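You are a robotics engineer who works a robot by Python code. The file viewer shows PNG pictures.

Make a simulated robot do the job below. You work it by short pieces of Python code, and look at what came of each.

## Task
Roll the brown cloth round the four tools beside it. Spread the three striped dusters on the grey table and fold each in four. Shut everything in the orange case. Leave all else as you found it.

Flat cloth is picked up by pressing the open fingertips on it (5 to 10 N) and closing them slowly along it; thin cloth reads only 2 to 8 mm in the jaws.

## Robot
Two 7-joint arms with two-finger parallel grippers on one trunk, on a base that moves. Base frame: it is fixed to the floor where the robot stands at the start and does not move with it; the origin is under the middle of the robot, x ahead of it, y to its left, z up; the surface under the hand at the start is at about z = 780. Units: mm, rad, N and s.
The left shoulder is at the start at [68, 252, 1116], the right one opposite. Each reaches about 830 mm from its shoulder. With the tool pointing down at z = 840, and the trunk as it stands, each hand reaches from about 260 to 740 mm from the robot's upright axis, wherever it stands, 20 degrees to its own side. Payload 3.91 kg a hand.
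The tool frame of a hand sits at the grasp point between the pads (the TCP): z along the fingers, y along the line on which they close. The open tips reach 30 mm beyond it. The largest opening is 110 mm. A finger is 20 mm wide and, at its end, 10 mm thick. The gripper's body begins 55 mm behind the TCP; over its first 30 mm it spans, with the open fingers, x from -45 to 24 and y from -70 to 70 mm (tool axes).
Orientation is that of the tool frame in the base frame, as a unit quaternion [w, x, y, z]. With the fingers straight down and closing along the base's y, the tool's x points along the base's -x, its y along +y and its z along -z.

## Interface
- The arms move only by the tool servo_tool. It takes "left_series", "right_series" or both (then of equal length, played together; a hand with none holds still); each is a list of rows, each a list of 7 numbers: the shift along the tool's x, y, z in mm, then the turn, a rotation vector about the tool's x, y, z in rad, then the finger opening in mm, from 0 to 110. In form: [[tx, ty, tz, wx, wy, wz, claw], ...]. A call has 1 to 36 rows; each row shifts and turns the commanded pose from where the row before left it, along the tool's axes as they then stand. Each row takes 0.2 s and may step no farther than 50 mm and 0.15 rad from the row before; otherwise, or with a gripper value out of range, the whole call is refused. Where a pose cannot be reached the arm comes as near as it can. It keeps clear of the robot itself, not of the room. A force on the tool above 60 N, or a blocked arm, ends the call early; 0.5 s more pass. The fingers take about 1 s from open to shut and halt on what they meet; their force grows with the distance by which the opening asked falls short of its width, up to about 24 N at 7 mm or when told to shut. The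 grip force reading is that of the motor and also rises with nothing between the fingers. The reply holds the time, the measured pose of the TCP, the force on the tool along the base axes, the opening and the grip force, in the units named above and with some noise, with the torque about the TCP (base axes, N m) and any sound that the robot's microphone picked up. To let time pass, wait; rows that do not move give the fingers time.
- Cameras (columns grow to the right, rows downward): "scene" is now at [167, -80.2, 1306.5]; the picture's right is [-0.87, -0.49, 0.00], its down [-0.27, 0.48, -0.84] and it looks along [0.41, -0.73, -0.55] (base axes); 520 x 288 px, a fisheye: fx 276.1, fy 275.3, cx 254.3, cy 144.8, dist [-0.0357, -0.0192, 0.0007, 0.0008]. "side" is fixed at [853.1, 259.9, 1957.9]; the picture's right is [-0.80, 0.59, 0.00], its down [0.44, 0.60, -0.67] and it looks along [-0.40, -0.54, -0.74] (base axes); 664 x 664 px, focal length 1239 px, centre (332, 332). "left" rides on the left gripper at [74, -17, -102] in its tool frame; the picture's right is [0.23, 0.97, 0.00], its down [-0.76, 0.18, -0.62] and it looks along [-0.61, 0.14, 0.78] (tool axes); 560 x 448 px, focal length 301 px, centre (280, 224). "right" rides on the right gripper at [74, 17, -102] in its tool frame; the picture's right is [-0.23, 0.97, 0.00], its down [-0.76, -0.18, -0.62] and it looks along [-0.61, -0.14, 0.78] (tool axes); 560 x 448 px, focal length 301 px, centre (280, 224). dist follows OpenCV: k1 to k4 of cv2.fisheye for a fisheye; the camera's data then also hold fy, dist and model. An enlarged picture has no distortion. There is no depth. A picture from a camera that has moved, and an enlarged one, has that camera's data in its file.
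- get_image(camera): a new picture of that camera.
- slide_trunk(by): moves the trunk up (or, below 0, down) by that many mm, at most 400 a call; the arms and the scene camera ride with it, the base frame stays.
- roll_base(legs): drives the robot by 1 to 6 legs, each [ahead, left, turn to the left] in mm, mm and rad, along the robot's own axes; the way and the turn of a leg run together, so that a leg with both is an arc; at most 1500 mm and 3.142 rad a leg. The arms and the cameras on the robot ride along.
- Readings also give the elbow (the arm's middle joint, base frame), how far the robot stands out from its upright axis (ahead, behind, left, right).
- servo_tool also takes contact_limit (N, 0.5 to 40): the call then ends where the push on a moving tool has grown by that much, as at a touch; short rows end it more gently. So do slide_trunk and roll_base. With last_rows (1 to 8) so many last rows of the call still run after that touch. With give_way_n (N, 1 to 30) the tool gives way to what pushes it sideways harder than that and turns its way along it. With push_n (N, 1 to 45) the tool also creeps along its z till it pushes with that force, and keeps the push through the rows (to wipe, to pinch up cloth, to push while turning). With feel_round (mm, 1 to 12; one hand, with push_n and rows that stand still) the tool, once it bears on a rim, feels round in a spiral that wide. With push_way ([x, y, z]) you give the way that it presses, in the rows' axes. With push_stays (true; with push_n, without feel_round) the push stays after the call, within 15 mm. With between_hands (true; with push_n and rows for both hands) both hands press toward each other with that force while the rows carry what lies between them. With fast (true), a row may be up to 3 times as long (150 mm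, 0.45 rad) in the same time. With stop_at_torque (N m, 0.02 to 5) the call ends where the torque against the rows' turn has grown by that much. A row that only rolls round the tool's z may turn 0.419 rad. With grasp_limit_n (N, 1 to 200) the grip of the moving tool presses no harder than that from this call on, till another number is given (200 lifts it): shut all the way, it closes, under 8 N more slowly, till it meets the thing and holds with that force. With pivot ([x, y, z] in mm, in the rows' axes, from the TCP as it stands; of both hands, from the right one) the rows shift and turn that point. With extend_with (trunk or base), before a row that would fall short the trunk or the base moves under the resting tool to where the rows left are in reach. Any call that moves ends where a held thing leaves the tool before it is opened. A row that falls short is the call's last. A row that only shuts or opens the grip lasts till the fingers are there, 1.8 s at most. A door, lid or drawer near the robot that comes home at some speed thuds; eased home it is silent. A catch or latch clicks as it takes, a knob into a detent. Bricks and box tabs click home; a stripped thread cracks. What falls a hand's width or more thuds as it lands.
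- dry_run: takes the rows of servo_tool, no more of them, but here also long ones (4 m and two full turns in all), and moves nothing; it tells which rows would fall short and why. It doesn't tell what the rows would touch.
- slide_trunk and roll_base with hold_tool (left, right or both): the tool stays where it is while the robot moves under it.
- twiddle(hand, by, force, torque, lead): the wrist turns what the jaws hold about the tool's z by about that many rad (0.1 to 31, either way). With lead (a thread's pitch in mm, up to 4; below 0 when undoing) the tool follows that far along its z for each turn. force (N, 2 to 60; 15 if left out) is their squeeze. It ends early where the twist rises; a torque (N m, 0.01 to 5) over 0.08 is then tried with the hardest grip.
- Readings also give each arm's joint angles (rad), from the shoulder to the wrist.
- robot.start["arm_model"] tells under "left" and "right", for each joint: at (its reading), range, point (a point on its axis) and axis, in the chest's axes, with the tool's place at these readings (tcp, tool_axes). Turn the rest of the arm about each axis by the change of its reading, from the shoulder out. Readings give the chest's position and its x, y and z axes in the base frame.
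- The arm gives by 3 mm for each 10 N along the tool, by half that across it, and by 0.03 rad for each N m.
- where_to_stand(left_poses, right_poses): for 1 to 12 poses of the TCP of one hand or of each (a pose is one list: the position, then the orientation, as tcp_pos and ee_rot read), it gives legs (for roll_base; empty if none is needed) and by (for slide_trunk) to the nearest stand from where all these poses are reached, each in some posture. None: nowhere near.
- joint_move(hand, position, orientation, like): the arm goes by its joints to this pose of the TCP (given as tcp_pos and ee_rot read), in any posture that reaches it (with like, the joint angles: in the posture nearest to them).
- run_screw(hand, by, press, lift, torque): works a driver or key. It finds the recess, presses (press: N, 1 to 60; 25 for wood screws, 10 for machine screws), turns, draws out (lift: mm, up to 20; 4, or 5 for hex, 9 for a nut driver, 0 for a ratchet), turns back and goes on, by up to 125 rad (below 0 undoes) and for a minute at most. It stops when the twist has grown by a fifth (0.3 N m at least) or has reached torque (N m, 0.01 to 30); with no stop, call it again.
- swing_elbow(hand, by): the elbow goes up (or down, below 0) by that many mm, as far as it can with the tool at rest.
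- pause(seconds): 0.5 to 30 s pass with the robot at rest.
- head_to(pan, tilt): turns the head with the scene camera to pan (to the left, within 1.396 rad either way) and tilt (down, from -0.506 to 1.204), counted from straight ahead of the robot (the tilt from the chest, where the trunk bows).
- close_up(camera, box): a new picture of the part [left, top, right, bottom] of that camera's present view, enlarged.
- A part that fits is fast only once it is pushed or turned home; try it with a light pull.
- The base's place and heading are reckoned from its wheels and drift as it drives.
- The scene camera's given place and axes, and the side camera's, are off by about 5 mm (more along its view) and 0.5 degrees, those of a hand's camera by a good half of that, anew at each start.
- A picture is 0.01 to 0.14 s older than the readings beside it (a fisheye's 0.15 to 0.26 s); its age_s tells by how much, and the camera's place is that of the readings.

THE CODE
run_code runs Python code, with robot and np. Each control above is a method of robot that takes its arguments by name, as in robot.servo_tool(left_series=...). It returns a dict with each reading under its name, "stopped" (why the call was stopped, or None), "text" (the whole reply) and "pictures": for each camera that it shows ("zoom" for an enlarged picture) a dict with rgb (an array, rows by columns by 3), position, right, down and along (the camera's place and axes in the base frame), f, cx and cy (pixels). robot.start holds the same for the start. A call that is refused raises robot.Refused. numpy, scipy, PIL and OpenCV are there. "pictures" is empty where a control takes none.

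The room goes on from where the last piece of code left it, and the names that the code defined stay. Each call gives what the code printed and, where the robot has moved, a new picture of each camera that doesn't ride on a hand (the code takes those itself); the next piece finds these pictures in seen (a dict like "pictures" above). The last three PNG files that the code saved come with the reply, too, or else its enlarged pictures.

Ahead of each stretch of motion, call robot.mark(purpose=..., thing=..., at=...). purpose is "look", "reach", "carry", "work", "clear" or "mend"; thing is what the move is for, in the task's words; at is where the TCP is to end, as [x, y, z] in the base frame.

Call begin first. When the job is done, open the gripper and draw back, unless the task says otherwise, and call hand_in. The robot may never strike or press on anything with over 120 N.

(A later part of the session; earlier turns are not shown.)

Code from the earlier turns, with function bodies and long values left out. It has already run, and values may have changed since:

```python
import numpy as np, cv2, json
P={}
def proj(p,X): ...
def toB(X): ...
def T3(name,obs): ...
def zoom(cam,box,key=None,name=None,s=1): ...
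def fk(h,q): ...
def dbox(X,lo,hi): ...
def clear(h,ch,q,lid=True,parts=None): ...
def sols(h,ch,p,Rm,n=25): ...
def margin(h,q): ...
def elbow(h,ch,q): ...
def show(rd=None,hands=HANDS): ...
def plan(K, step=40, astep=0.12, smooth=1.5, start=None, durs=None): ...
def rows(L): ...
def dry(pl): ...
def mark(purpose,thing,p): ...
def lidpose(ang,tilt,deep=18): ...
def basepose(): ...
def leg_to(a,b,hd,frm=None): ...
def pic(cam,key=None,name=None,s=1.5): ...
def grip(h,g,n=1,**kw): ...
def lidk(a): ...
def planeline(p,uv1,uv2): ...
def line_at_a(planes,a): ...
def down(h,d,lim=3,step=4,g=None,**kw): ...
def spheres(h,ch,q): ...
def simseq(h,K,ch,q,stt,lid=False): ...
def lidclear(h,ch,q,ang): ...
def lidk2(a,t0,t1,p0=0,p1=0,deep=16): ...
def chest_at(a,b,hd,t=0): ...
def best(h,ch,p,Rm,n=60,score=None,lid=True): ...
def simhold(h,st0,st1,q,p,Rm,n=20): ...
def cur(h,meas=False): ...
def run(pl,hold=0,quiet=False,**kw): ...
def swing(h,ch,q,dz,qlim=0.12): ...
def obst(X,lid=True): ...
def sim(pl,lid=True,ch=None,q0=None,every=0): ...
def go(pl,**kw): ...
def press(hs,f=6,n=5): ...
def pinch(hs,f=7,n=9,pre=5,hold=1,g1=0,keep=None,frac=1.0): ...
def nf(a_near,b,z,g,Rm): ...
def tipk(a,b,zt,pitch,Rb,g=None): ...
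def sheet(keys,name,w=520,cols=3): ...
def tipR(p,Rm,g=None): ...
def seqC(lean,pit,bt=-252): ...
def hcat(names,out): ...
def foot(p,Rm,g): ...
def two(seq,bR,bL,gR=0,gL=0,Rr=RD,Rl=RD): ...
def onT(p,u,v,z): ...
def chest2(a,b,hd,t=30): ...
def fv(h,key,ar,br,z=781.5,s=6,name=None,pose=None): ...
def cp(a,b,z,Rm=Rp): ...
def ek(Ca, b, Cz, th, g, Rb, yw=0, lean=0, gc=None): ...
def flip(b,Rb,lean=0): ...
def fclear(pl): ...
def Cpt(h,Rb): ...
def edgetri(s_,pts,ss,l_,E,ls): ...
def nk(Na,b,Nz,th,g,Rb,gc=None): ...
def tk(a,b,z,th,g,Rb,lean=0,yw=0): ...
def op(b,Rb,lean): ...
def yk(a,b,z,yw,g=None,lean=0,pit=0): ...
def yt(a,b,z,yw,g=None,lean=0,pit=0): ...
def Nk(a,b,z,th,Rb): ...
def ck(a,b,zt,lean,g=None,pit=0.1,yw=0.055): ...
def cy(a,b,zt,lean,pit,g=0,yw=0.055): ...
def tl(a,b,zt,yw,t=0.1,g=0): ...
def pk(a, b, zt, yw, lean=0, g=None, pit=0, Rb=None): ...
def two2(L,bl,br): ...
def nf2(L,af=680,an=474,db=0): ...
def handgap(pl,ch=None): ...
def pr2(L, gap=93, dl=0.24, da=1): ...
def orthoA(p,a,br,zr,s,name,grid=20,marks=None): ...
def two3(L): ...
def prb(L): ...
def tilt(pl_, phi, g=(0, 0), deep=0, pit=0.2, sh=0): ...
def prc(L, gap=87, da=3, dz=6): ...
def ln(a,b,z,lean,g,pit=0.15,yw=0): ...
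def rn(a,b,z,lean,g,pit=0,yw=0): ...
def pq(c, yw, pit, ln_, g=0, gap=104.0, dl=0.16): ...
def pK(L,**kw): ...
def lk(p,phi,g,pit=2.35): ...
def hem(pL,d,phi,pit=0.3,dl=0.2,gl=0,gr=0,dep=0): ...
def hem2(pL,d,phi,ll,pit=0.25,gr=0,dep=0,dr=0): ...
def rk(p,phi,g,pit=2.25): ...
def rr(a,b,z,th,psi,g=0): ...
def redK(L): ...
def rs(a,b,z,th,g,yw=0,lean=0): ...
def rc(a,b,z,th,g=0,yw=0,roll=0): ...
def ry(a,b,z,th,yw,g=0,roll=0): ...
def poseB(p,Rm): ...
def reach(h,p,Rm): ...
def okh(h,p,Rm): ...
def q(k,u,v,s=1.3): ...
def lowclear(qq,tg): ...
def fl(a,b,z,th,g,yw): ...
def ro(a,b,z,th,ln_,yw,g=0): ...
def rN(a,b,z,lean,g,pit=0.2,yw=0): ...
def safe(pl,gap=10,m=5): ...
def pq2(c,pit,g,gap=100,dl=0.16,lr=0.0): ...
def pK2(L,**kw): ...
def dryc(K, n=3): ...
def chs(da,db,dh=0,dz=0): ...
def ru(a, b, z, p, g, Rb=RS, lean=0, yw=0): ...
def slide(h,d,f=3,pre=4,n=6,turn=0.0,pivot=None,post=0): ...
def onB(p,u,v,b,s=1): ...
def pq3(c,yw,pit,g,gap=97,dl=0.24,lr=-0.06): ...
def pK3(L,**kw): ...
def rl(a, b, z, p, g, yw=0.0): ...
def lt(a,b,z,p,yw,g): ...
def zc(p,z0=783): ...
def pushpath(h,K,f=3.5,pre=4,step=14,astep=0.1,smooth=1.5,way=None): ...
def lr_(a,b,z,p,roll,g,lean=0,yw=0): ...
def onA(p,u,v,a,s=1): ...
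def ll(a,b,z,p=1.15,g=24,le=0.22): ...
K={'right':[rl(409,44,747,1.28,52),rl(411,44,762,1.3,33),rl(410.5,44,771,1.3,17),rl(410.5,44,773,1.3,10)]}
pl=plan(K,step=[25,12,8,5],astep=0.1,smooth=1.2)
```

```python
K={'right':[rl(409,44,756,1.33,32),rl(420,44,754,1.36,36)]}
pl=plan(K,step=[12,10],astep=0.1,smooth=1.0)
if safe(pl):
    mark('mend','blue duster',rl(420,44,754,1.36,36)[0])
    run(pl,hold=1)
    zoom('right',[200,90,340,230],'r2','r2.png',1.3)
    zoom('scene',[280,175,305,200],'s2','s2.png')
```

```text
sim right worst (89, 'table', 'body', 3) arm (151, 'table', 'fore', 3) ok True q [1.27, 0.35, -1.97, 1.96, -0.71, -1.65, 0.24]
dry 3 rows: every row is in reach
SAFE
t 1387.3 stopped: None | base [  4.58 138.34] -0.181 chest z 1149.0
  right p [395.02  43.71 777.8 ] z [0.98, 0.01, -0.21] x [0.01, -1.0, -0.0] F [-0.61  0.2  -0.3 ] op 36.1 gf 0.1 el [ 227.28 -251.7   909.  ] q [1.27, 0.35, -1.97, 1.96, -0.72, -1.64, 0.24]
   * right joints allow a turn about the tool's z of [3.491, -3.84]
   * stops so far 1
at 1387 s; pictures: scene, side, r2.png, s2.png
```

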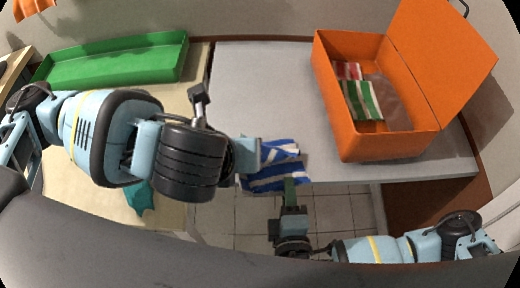

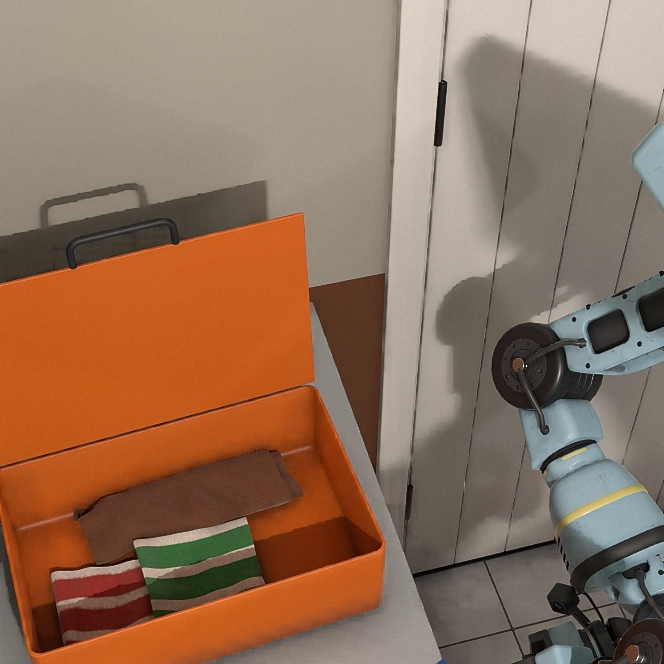

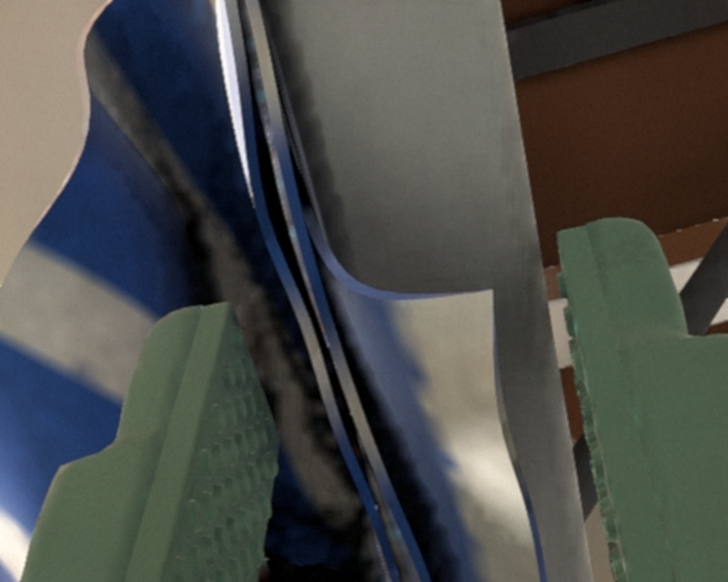

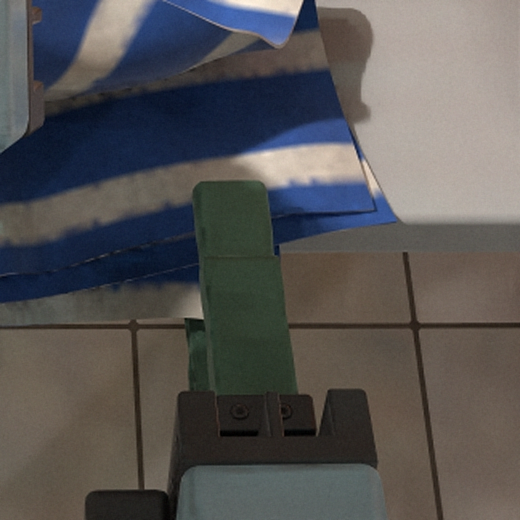

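```python
K={'right':[rl(420,44,760,1.36,32),rl(417,44,767,1.37,24),rl(413.5,44,773,1.38,15),rl(411.5,44,775,1.38,9)]}
pl=plan(K,step=[6,6,5,3],astep=0.1,smooth=1.0)
if safe(pl):
    mark('reach','blue duster',rl(411.5,44,775,1.38,9)[0])
    run(pl,hold=1)
    zoom('right',[220,110,320,210],'r2','r2.png',1.3)
    zoom('scene',[280,175,305,200],'s2','s2.png')
```

```text
sim right worst (88, 'table', 'body', 0) arm (151, 'table', 'fore', 0) ok True q [1.26, 0.36, -1.99, 1.99, -0.75, -1.68, 0.23]
dry 5 rows: every row is in reach
SAFE
t 1389.1 stopped: None | base [  4.58 138.34] -0.181 chest z 1149.0
  right p [382.4   44.27 785.2 ] z [0.98, -0.0, -0.19] x [-0.0, -1.0, -0.0] F [-0.55  0.33 -0.3 ] op 8.1 gf 0.0 el [ 223.68 -250.93  904.8 ] q [1.25, 0.36, -1.98, 1.99, -0.75, -1.68, 0.22]
   * right joints allow a turn about the tool's z of [3.491, -3.84]
   * stops so far 1
at 1389 s; pictures: scene, side, r2.png, s2.png
```

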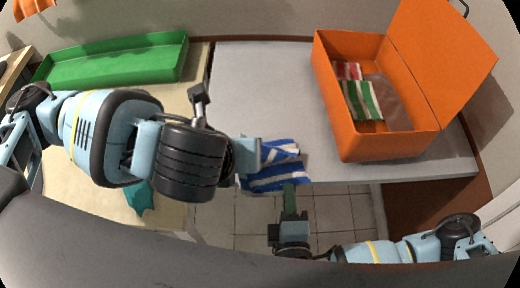

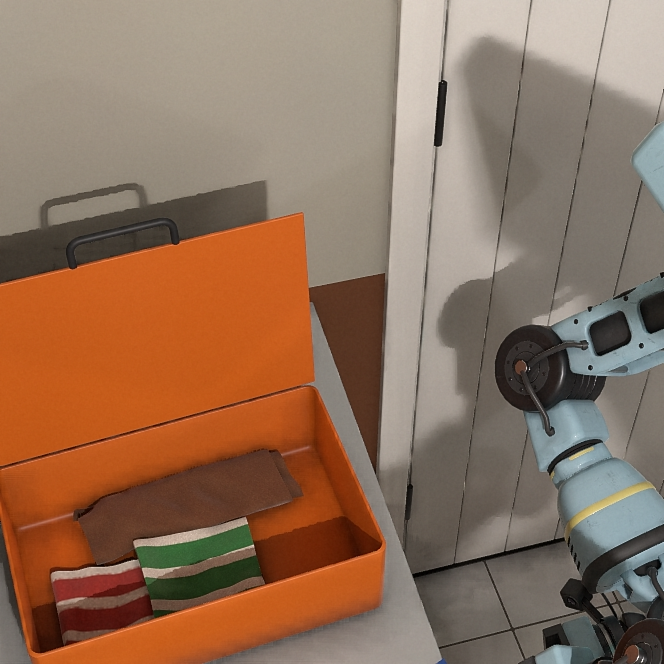

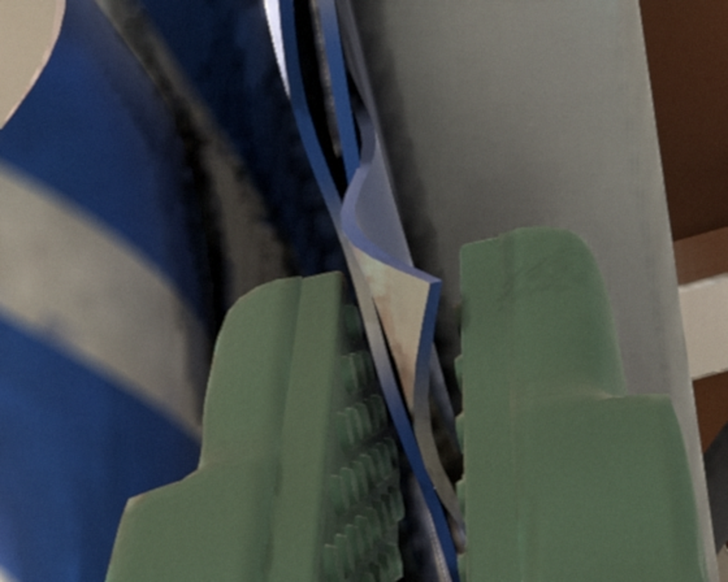

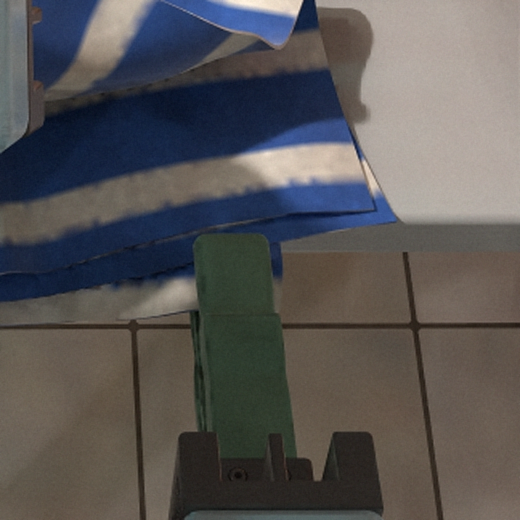

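```python
p,Rm,g=cur('right',True)
tip=p+30*Rm[:,2]; up=-Rm[:,1]
print(tip)
zoom('left',[320,205,390,275],'l2','l2.png',1.3)
for nm,X in [('upper inner',tip+4*up),('upper outer',tip+14*up),('upper outer round',tip+12*up-1*Rm[:,2]),('lower inner',tip-4*up)]:
    for db in (-10,10):
        Y=X+np.array([0,db,0]); print(nm,db,np.round(proj(P['s2'],toB(Y))),np.round(np.array(proj(P['l2'],toB(Y)))*1.3),np.round(np.array(proj(P['r2'],toB(Y)))*1.3))
```

```text
[411.84  44.22 779.45]
upper inner -10 [251. 266.] [400. 216.] [339. 311.]
upper inner 10 [181. 268.] [236. 208.] [396. 507.]
upper outer -10 [254. 246.] [452. 210.] [224. 336.]
upper outer 10 [184. 247.] [283. 201.] [290. 528.]
upper outer round -10 [254. 253.] [442. 221.] [246. 337.]
upper outer round 10 [183. 254.] [274. 212.] [310. 530.]
lower inner -10 [248. 282.] [360. 221.] [433. 292.]
lower inner 10 [179. 284.] [200. 213.] [483. 490.]
at 1389 s; pictures: l2.png
```

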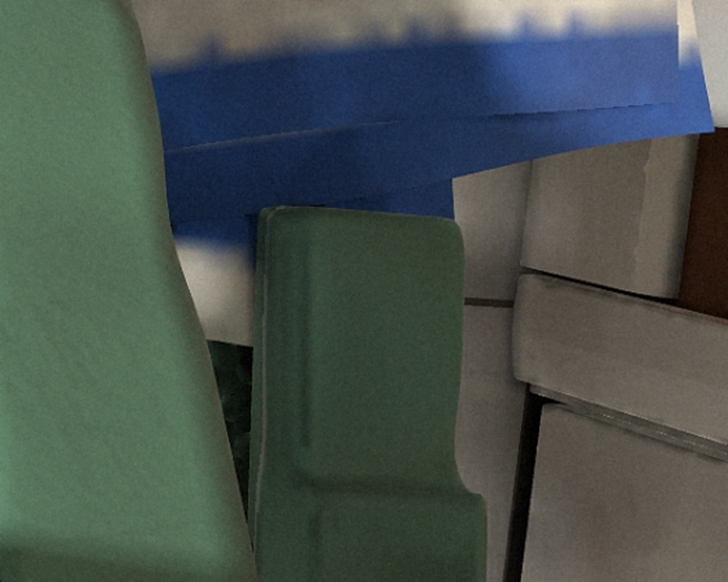

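```python
K={'right':[rl(411,44,776,1.38,4),rl(410.7,44,777,1.38,0)]}
pl=plan(K,step=[2,1.5],astep=0.1,smooth=0.5)
for i in range(1,len(pl['right'])): 
    p_,R_,g_=pl['right'][i]; pl['right'][i]=(p_,R_,0.0)
if safe(pl):
    mark('reach','blue duster',rl(410.7,44,777,1.38,0)[0])
    run(pl,hold=3)
    zoom('right',[220,110,320,210],'r2','r2.png',1.3)
    zoom('left',[320,205,390,275],'l2','l2.png',1.3)
```

```text
sim right worst (103, 'table', 'body', 0) arm (161, 'table', 'fore', 0) ok True q [1.25, 0.36, -1.98, 1.99, -0.76, -1.68, 0.23]
dry 3 rows: every row is in reach
SAFE
t 1390.4 stopped: None | base [  4.58 138.34] -0.181 chest z 1149.0
  right p [381.17  44.12 782.9 ] z [0.98, -0.0, -0.19] x [-0.0, -1.0, -0.0] F [-0.64  0.29 -0.3 ] op 2.3 gf 24.0 el [ 222.78 -251.38  904.1 ] q [1.25, 0.36, -1.98, 1.99, -0.76, -1.68, 0.23]
   * left_mean force [1.29, 0.62, -0.1]
   * right_mean force [-0.54, 0.55, -0.18]
   * right joints allow a turn about the tool's z of [3.316, -3.84]
   * stops so far 1
at 1390 s; pictures: scene, side, r2.png, l2.png
```

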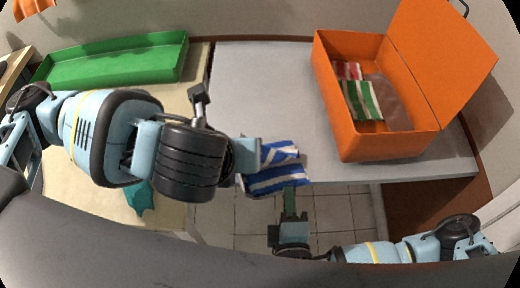

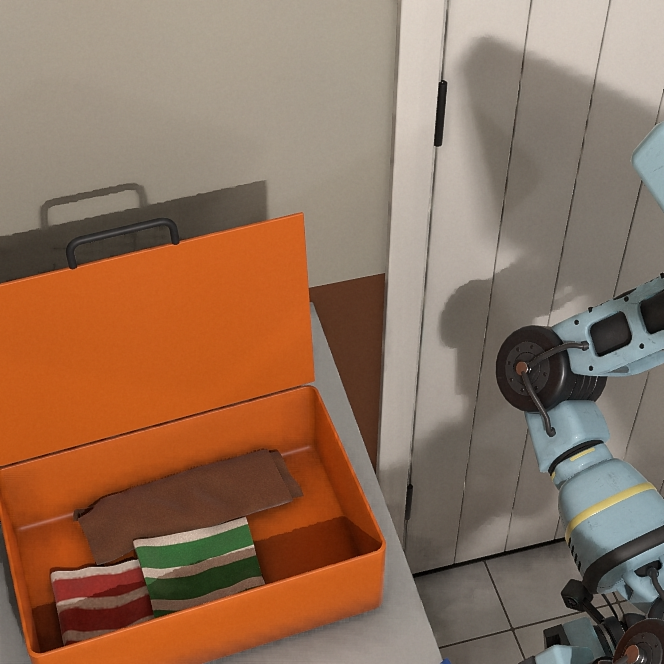

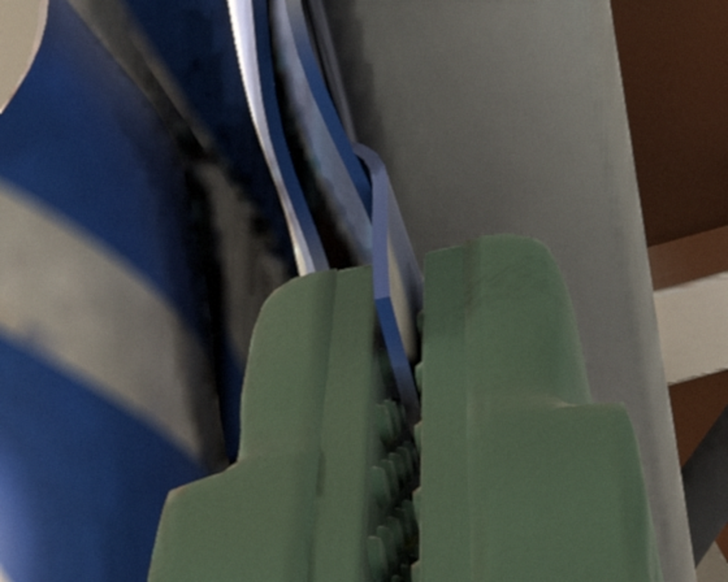

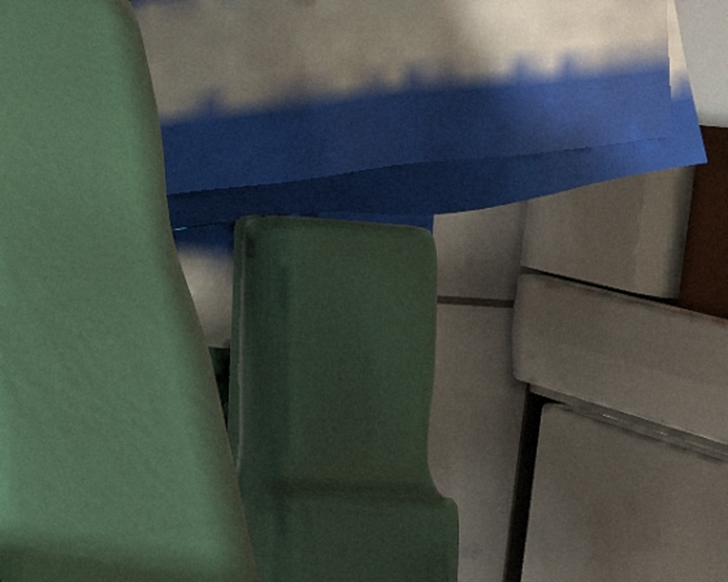

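```python
H2=np.pi/2
K={'left':[lr_(442,158,912,0.5,0.45,0,0.15),lr_(432,170,958,0.4,1.0,0,0.1),lr_(422,171,1005,0.3,1.42,0,0.04),lr_(412,171,1042,0.24,H2,0,0.0)],
   'right':[rs(414,38,822,1.15,0),rs(420,12,895,0.8,0),rs(420,-15,975,0.45,0),rs(412,-27,1042,0.24,0)]}
pl=plan(K,step=26,astep=0.11,smooth=2.0)
print(len(pl['left']))
print([round(float(np.linalg.norm((l[0]+30*l[1][:,2])-(r[0]+30*r[1][:,2])))) for l,r in zip(pl['left'],pl['right'])])
ok=safe(pl)
```

```text
20
[143, 143, 145, 147, 149, 151, 154, 156, 159, 163, 167, 170, 174, 178, 183, 187, 191, 194, 197, 198]
 sim left worst (146, 'cream', 'body', 0) arm (192, 'cream', 'elbow', 8) ok True q [2.03, 0.5, -1.16, 2.22, 1.58, -1.98, 0.29]
 sim right worst (103, 'table', 'body', 0) arm (116, 'lid', 'elbow', 18) ok True q [1.92, 0.46, -1.07, 2.11, 1.47, -1.98, -0.19]
 hand gap (84, 16, 'body', 'body')
dry 19 rows: every row is in reach
SAFE
at 1390 s; pictures: scene, side
```

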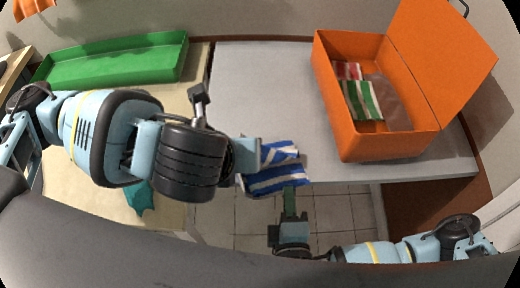

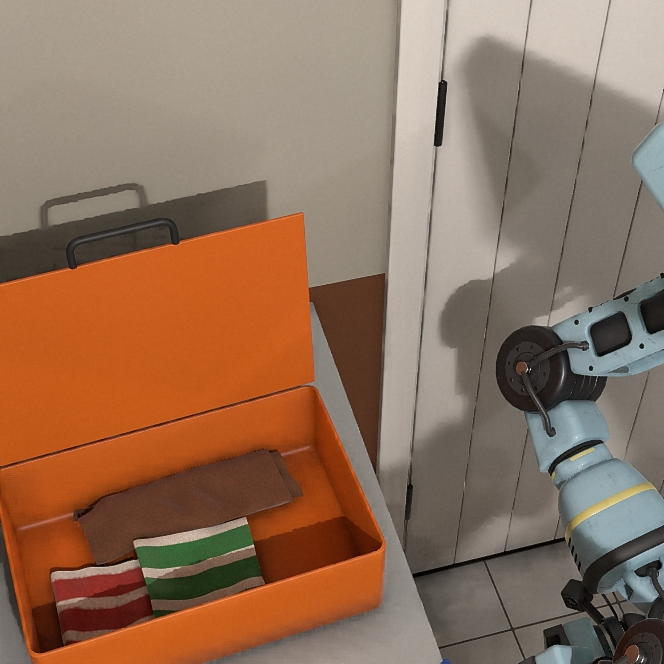

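```python
mark('work','blue duster',rs(412,-27,1042,0.24,0)[0])
run(pl,hold=3)
pic('right','r0','r0.png'); pic('left','l0','l0.png')
zoom('scene',[150,20,400,270],'s0','s0.png',1.3)
```

```text
t 1394.9 stopped: None | base [  4.58 138.34] -0.181 chest z 1149.1
  left p [ 405.01  171.17 1071.1 ] z [0.24, -0.0, -0.97] x [-0.0, 1.0, -0.0] F [-0.4   0.49 -0.1 ] op 1.8 gf 24.0 el [ 425.95  469.76 1214.2 ] q [2.27, 0.56, -1.41, 2.22, 1.68, -1.74, 0.28]
  right p [ 403.96  -25.74 1071.3 ] z [0.24, -0.01, -0.97] x [-0.0, -1.0, 0.01] F [-0.57  0.1  -0.3 ] op 1.8 gf 24.2 el [ 293.08 -315.38 1175.9 ] q [2.12, 0.52, -1.28, 2.12, 1.57, -1.78, -0.17]
   * left_mean force [-0.07, 0.67, -0.03]
   * right_mean force [-0.54, 0.35, -0.27]
   * left joints allow a turn about the tool's z of [3.142, -2.793]
   * right joints allow a turn about the tool's z of [3.142, -2.793]
   * stops so far 1
at 1396 s; pictures: scene, side, r0.png, l0.png, s0.png
```

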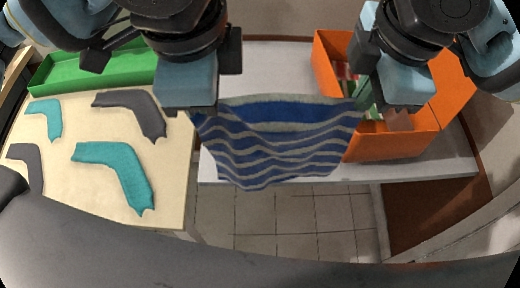

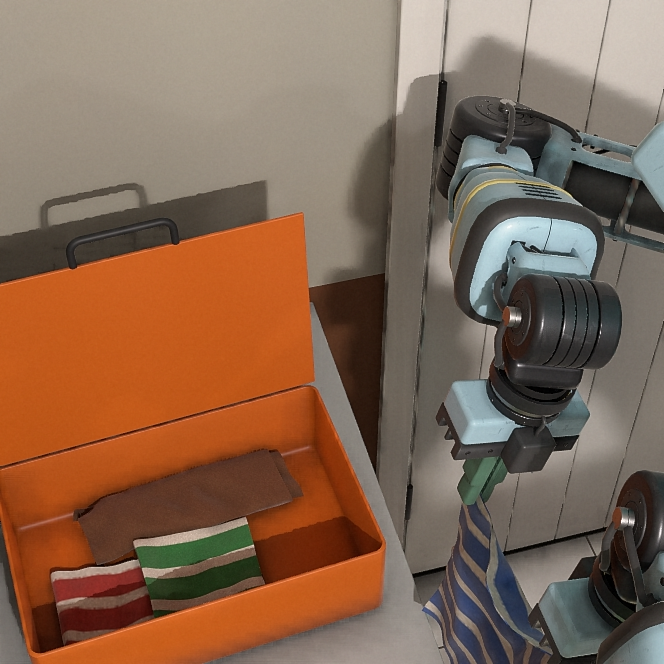

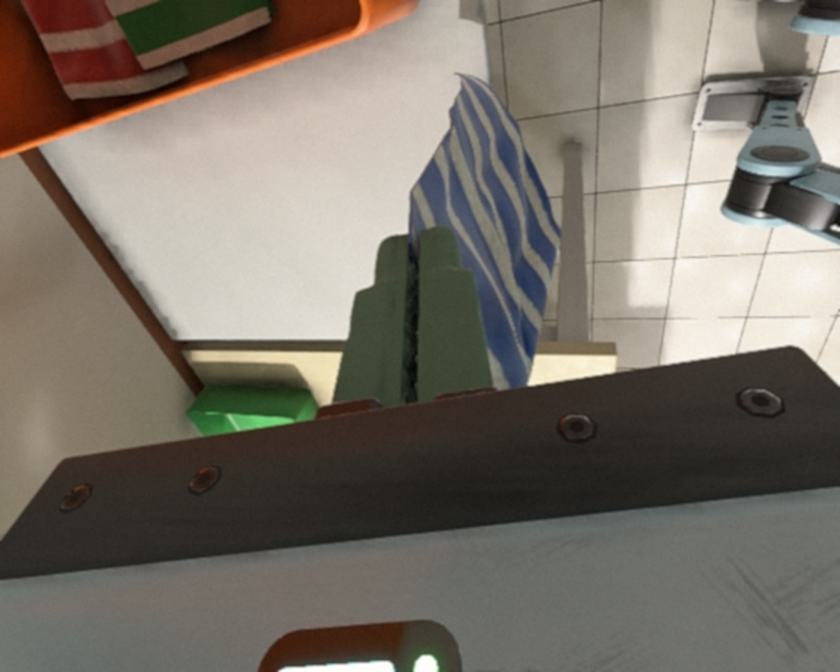

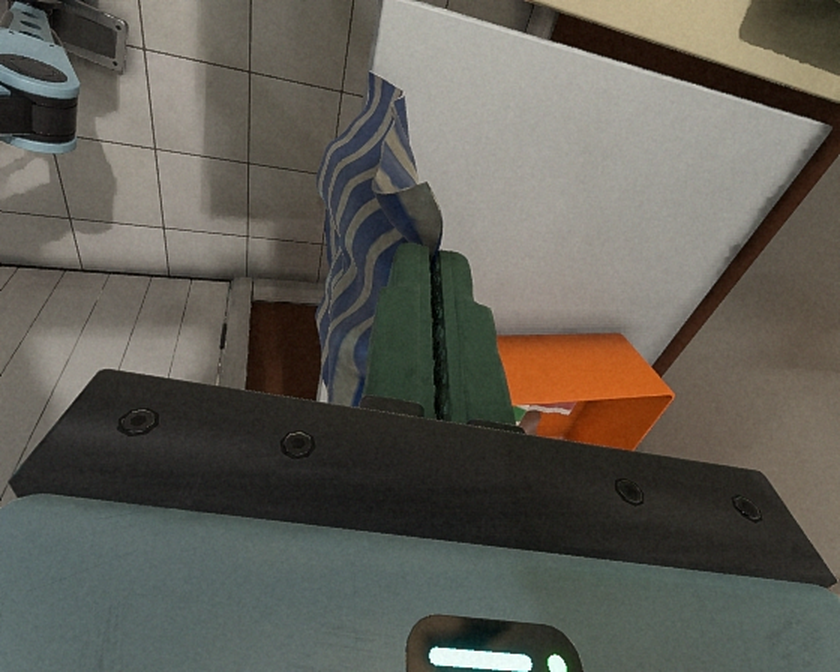

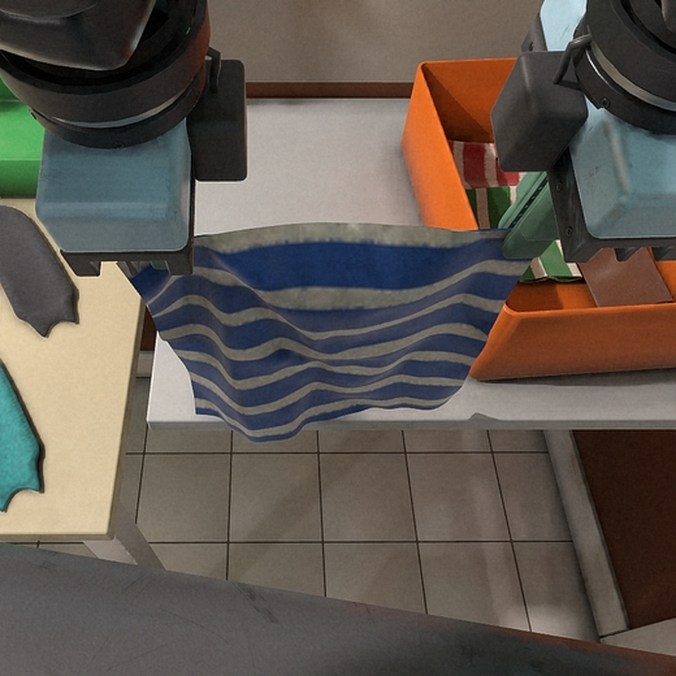

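```python
zoom('side',[400,464,600,664],'d0','d0.png',1)
zoom('left',[200,30,350,180],'l1','l1.png',1.4)
zoom('right',[240,30,390,180],'r1','r1.png',1.4)
```

```text
at 1398 s; pictures: d0.png, l1.png, r1.png
```

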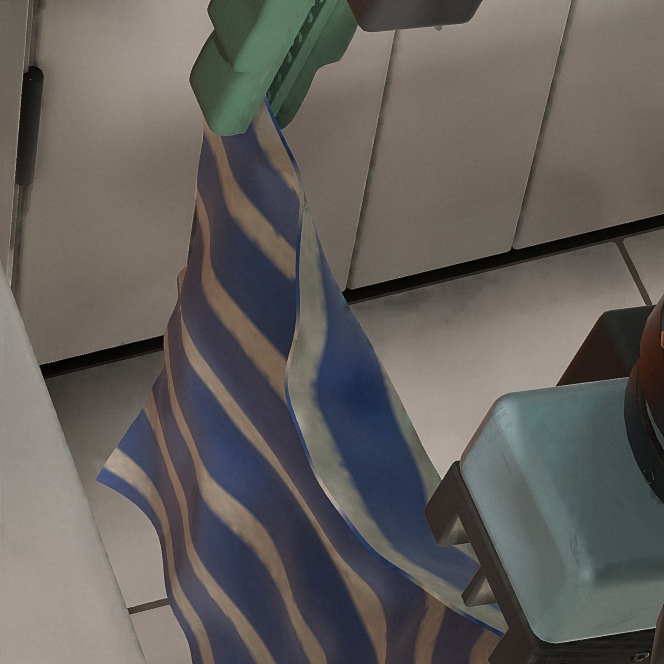

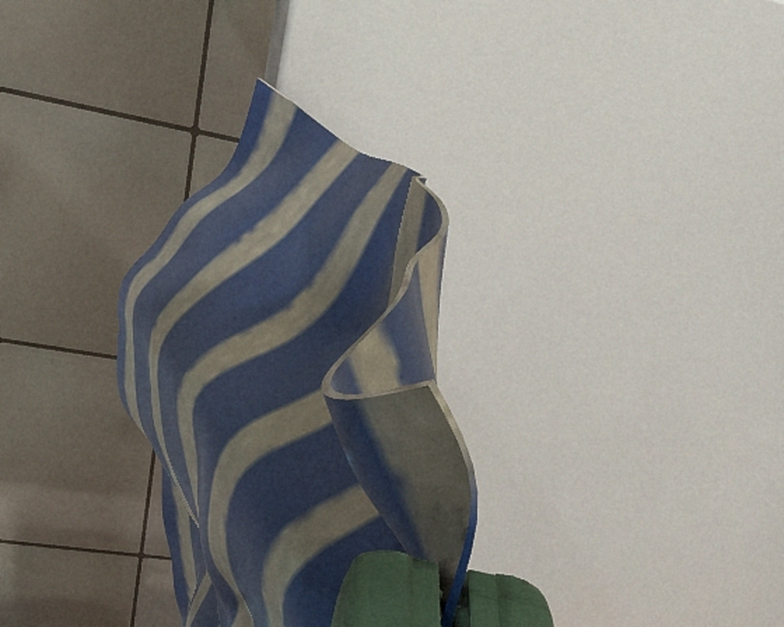

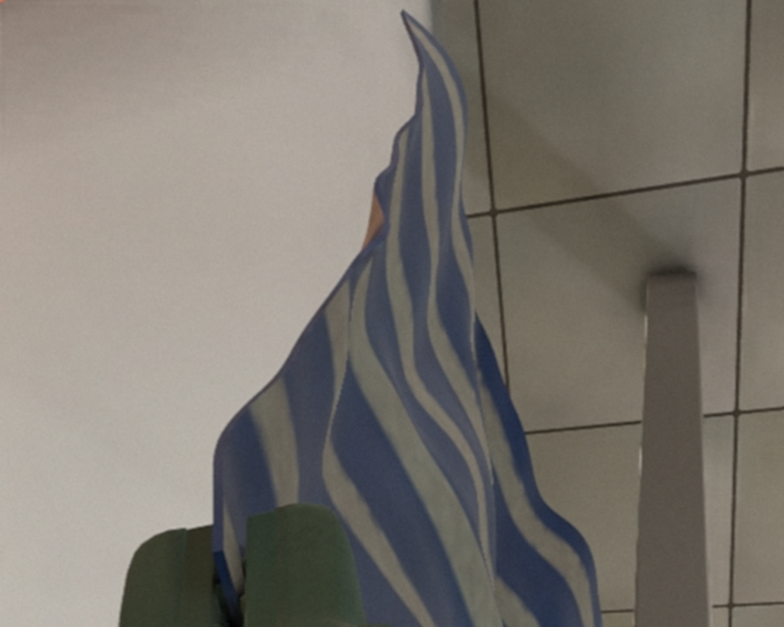

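```python
cu=np.array([(195,238),(250,228),(300,223),(350,222),(400,225),(450,230),(500,230)],float)/1.3
pts=[]
for uv in [(265,100),(298,175),(298,270),(287,380),(310,470),(370,550),(440,600),(500,633)]:
    best=None
    for z in np.arange(960,1070,0.5):
        X=onT(P['d0'],*uv,z); u,v=proj(P['s0'],toB(X))
        e=abs(v-np.interp(u,cu[:,0],cu[:,1]))
        if best is None or e<best[0]: best=(e,X,u*1.3)
    pts.append(best[1]); print(uv,best[1],round(best[0],2),round(best[2]))
pts=np.array(pts); print(np.linalg.norm(np.diff(pts,axis=0),axis=1).sum(), np.linalg.norm(pts[-1]-pts[0]))
T3('Cb',[q('d0',97,478,1),q('r1',404,10,1.4)])
T3('Ca',[q('l1',260,78,1.4),q('s0',196,413,1.3)])
```

```text
(265, 100) [ 412.17  -17.48 1055.  ] 0.07 507
(298, 175) [ 412.23    7.27 1055.5 ] 0.09 462
(298, 270) [ 420.67   31.22 1050.  ] 0.02 414
(287, 380) [ 432.19   56.27 1041.5 ] 0.23 364
(310, 470) [ 434.93   80.71 1039.  ] 0.18 322
(370, 550) [ 429.73  107.48 1043.  ] 0.02 276
(440, 600) [ 420.4   127.96 1050.  ] 0.21 240
(500, 633) [ 411.56  142.45 1055.5 ] 0.23 212
173.2782079922074 159.9267956030678
Cb [426.47 -55.7  796.2 ] [3.6 3.6]
Ca [427.51 181.21 799.3 ] [2.5 2.5]
at 1398 s; pictures: none, as the robot has not moved
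```

```python
def wK(L):
    # L: (a,z,pitch,bl,br,g[,da])
    return {'left':[lr_(k[0]+(k[6] if len(k)>6 else 0),k[3],k[1],k[2],H2,k[5],0.0) for k in L],'right':[rs(k[0]-(k[6] if len(k)>6 else 0),k[4],k[1],k[2],k[5]) for k in L]}
L=[(384,1038,.22,175,-29,0),(378,978,.22,178,-29,0),(425,950,.18,179,-29,0),(480,920,.14,179,-29,0),(540,902,.14,179,-29,0),(600,896,.18,179,-29,0),(650,896,.24,179,-29,0)]
pl=plan(wK(L),step=[18,22,20,22,24,24,20],astep=0.1,smooth=1.6)
print(len(pl['left']))
if safe(pl):
    mark('work','blue duster',rs(650,-29,896,.24,0)[0])
    run(pl,hold=2)
    pic('right','r0','r0.png'); pic('left','l0','l0.png')
    zoom('scene',[180,50,360,230],'s0','s0.png',1.3)
```

```text
21
 sim left worst (185, 'table', 'body', 19) arm (262, 'cream', 'fore', 20) ok True q [2.0, 0.49, -1.62, 1.44, 1.33, -1.41, -0.41]
 sim right worst (77, 'caseL', 'body', 20) arm (109, 'lid', 'elbow', 15) ok True q [1.92, 0.16, -1.47, 1.06, 1.28, -1.41, -0.85]
 hand gap (84, 0, 'body', 'body')
dry 20 rows: every row is in reach
SAFE
t 1402.5 stopped: None | base [  4.58 138.34] -0.181 chest z 1148.6
  left p [643.39 178.38 925.2 ] z [0.24, 0.0, -0.97] x [0.01, 1.0, 0.0] F [ 0.02  0.22 -0.4 ] op 1.8 gf 24.4 el [ 441.47  443.56 1127.  ] q [2.0, 0.48, -1.6, 1.44, 1.32, -1.42, -0.42]
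  right p [643.47 -28.26 925.1 ] z [0.24, -0.0, -0.97] x [0.01, -1.0, 0.0] F [-0.42  0.27 -0.3 ] op 1.8 gf 23.7 el [ 345.5  -205.83 1109.  ] q [1.93, 0.16, -1.48, 1.06, 1.29, -1.4, -0.85]
   * left_mean force [0.13, 0.36, -0.12]
   * right_mean force [-0.34, 0.35, -0.33]
   * left joints allow a turn about the tool's z of [2.618, -3.491]
   * right joints allow a turn about the tool's z of [4.363, -2.094]
   * stops so far 1
at 1403 s; pictures: scene, side, r0.png, l0.png, s0.png
```

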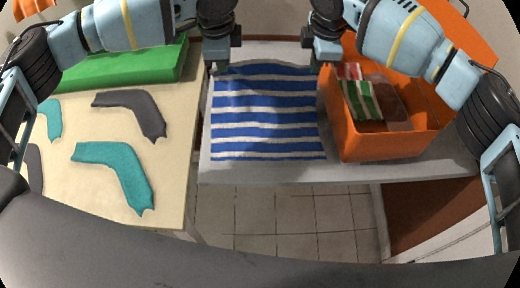

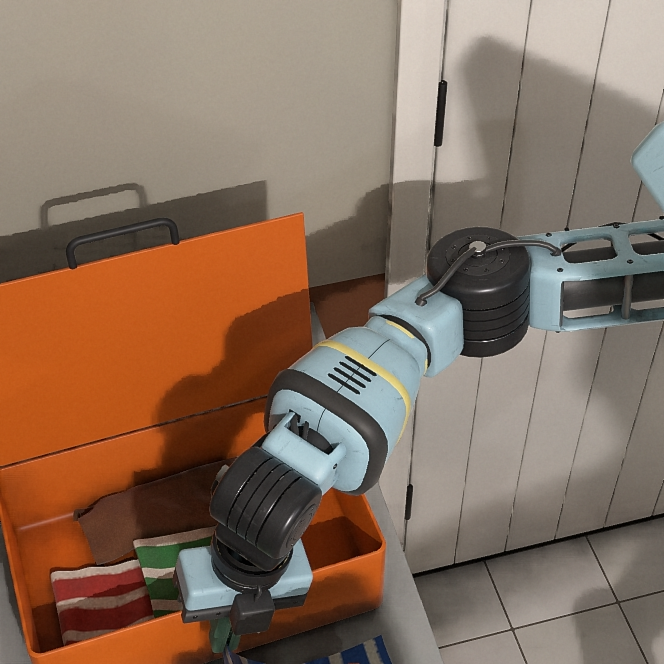

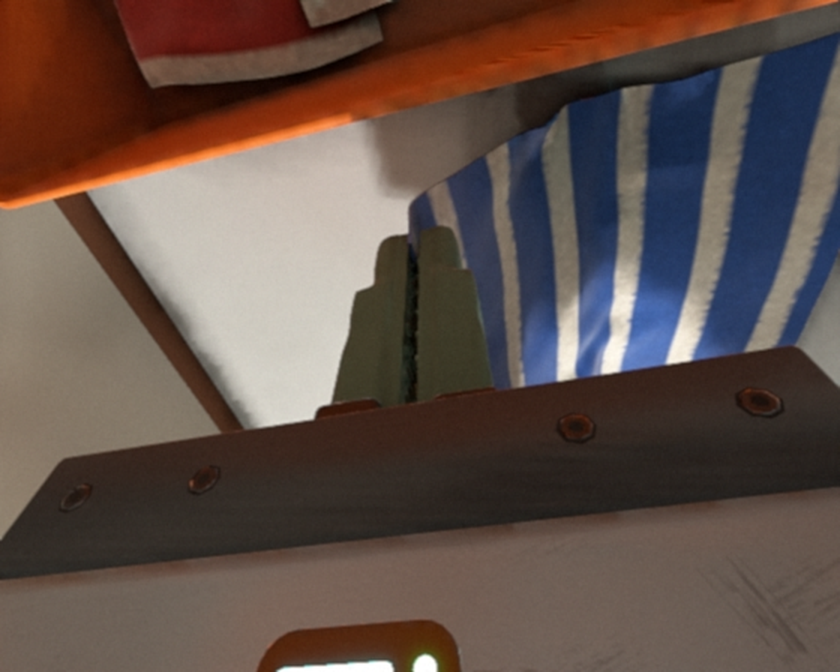

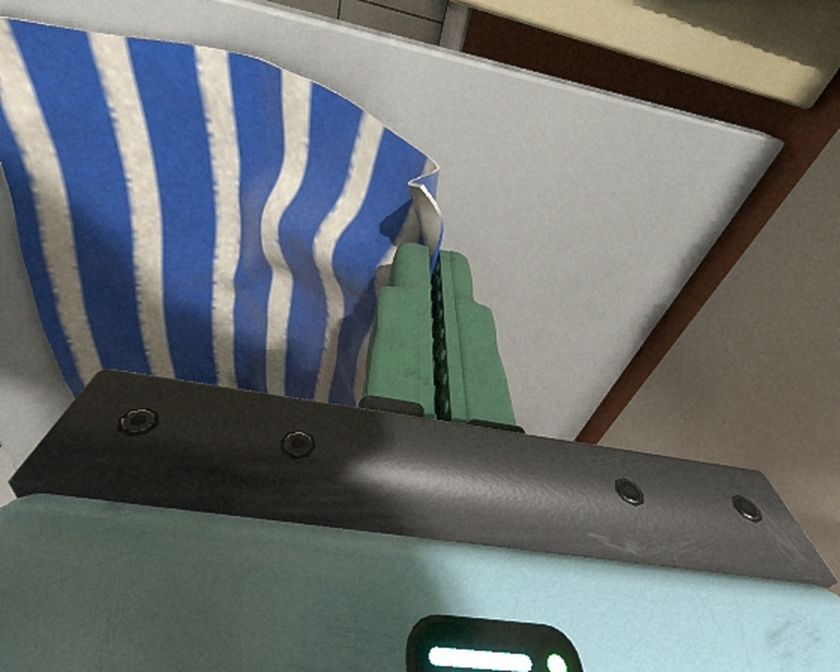

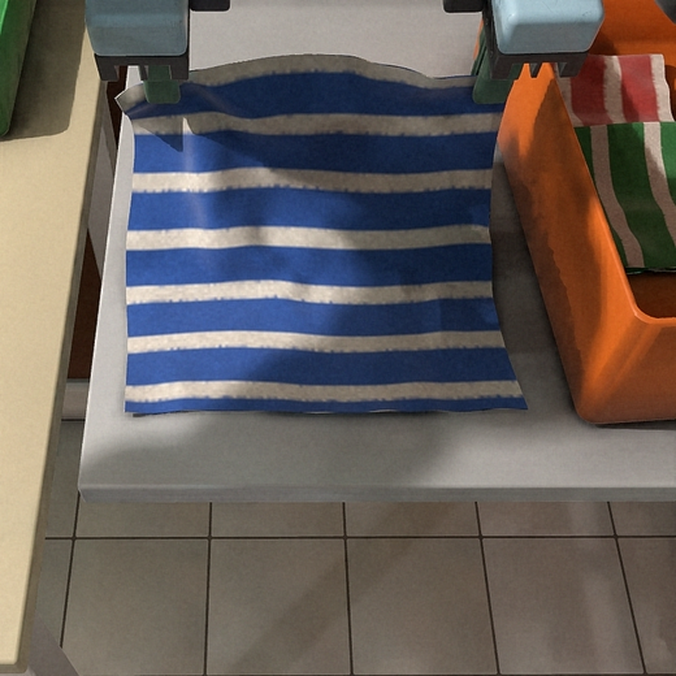

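```python
for nm,uv in [('Ca',(126,411)),('Cb',(527,408)),('mid',(330,410)),('L3',(126,290)),('R3',(494,290))]:
    print(nm,onT(P['s0'],uv[0]/1.3,uv[1]/1.3,782))
for h in ('left','right'):
    p,Rm,g=cur(h,True); t=p+30*Rm[:,2]; 
    print(h,t,np.array(proj(P['s0'],toB(t+np.array([-6,0,0]))))*1.3)
print('ltip',onT(P['s0'],162/1.3,102/1.3,895),'rtip',onT(P['s0'],490/1.3,102/1.3,895))
for uv in [(92,32),(128,37),(195,45),(228,52),(10,17)]:
    print('left cam side edge',onT(P['l0'],uv[0]/1.5,uv[1]/1.5,782))
for uv in [(838,40),(760,57),(722,68),(650,85)]:
    print('right cam side edge',onT(P['r0'],uv[0]/1.5,uv[1]/1.5,782))
```

```text
Ca [483.23 202.11 782.  ]
Cb [479.82 -51.97 782.  ]
mid [481.11  73.   782.  ]
L3 [578.91 208.2  782.  ]
R3 [573.33 -45.01 782.  ]
left [650.61 178.44 896.08] [156.09  94.74]
right [650.67 -28.28 895.98] [486.39  89.79]
ltip [639.12 174.64 895.  ] rtip [634.63 -29.26 895.  ]
left cam side edge [533.99 206.65 782.  ]
left cam side edge [546.5  207.45 782.  ]
left cam side edge [571.18 209.5  782.  ]
left cam side edge [583.97 209.42 782.  ]
left cam side edge [507.57 206.17 782.  ]
right cam side edge [503.4  -49.19 782.  ]
right cam side edge [528.51 -48.19 782.  ]
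right cam side edge [541.5  -46.64 782.  ]
right cam side edge [568.34 -44.99 782.  ]
at 1403 s; pictures: none, as the robot has not moved
```

```python
K={'left':[lr_(680,178,855,.28,H2,0,0.0),lr_(698,177,812,.33,H2,0,0.0),lr_(700,177,801,.35,H2,0,0.0)],
   'right':[rs(680,-31,855,.28,0,0,0.1),rs(698,-32,813,.33,0,0,0.18),rs(700,-32,803,.35,0,0,0.2)]}
pl=plan(K,step=[20,18,10],astep=0.1,smooth=1.6)
print(rs(700,-32,803,.35,0,0,0.2))
ok=safe(pl)
```

```text
(array([689.92, -26.04, 830.62]), array([[-0.07, -0.94,  0.34],
       [-0.98,  0.  , -0.2 ],
       [ 0.19, -0.34, -0.92]]), 0)
 sim left worst (81, 'table', 'body', 8) arm (176, 'table', 'wrist', 8) ok True q [1.85, 0.39, -1.67, 1.2, 1.15, -1.18, -0.46]
 sim right worst (20, 'caseL', 'cam', 8) arm (68, 'caseL', 'fore', 8) ok True q [1.82, -0.12, -1.63, 0.57, 1.11, -1.19, -0.91]
 hand gap (61, 8, 'wrist', 'wrist')
dry 8 rows: every row is in reach
SAFE
at 1403 s; pictures: scene, side
```

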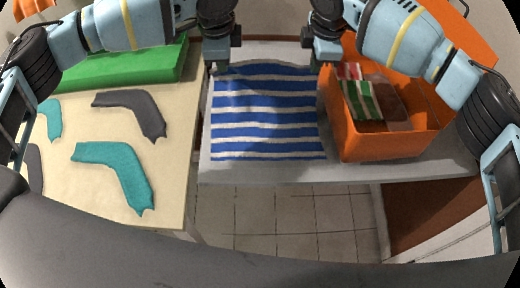

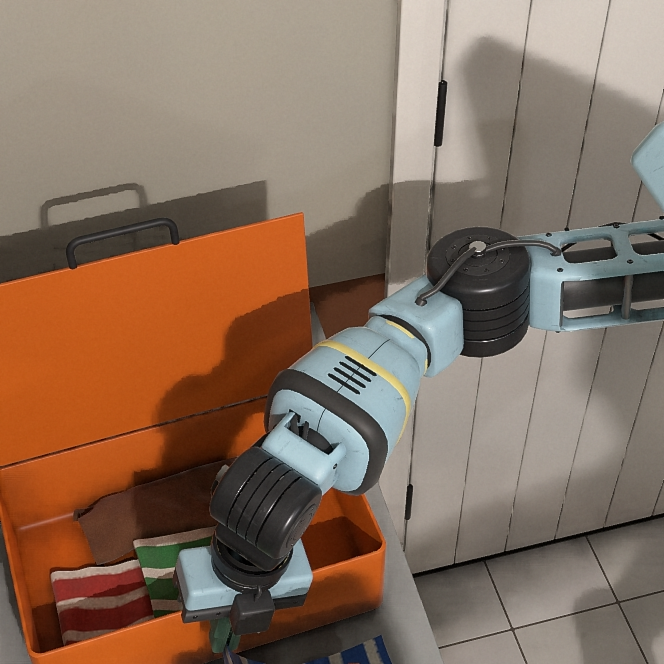

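```python
K={'left':[lr_(680,178,855,.28,H2,0,0.0),lr_(697,177,814,.33,H2,0,0.0),lr_(699,177,803,.35,H2,0,0.0)],
   'right':[rs(680,-31,857,.28,0,0,0.1),rs(697,-31,817,.33,0,0,0.18),rs(699,-31,807,.35,0,0,0.2)]}
pl=plan(K,step=[20,18,10],astep=0.1,smooth=1.6)
if safe(pl):
    mark('work','blue duster',rs(699,-31,807,.35,0,0,0.2)[0])
    run(pl,hold=2)
    pic('right','r0','r0.png'); pic('left','l0','l0.png')
    zoom('scene',[180,50,360,230],'s0','s0.png',1.3)
```

```text
sim left worst (83, 'table', 'body', 8) arm (178, 'table', 'wrist', 8) ok True q [1.85, 0.4, -1.67, 1.21, 1.15, -1.18, -0.46]
 sim right worst (24, 'caseL', 'cam', 8) arm (71, 'caseL', 'fore', 8) ok True q [1.82, -0.11, -1.63, 0.59, 1.11, -1.2, -0.9]
 hand gap (60, 8, 'wrist', 'wrist')
dry 8 rows: every row is in reach
SAFE
t 1404.6 stopped: None | base [  4.58 138.34] -0.181 chest z 1148.9
  left p [688.6  176.51 830.8 ] z [0.34, -0.0, -0.94] x [-0.0, 1.0, -0.0] F [-0.    0.85 -0.1 ] op 1.8 gf 23.3 el [ 441.16  415.63 1078.9 ] q [1.85, 0.4, -1.67, 1.21, 1.15, -1.18, -0.46]
  right p [688.41 -25.2  834.3 ] z [0.33, -0.2, -0.92] x [-0.07, -0.98, 0.18] F [-0.52  0.23  0.  ] op 1.8 gf 23.5 el [ 350.39 -114.23 1068.8 ] q [1.82, -0.11, -1.6, 0.58, 1.09, -1.21, -0.9]
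   * left_mean force [0.5, 0.64, 0.02]
   * right_mean force [-0.37, 0.35, -0.21]
   * left joints allow a turn about the tool's z of [2.618, -4.363]
   * right joints allow a turn about the tool's z of [4.014, -2.094]
   * stops so far 1
at 1405 s; pictures: scene, side, r0.png, l0.png, s0.png
```

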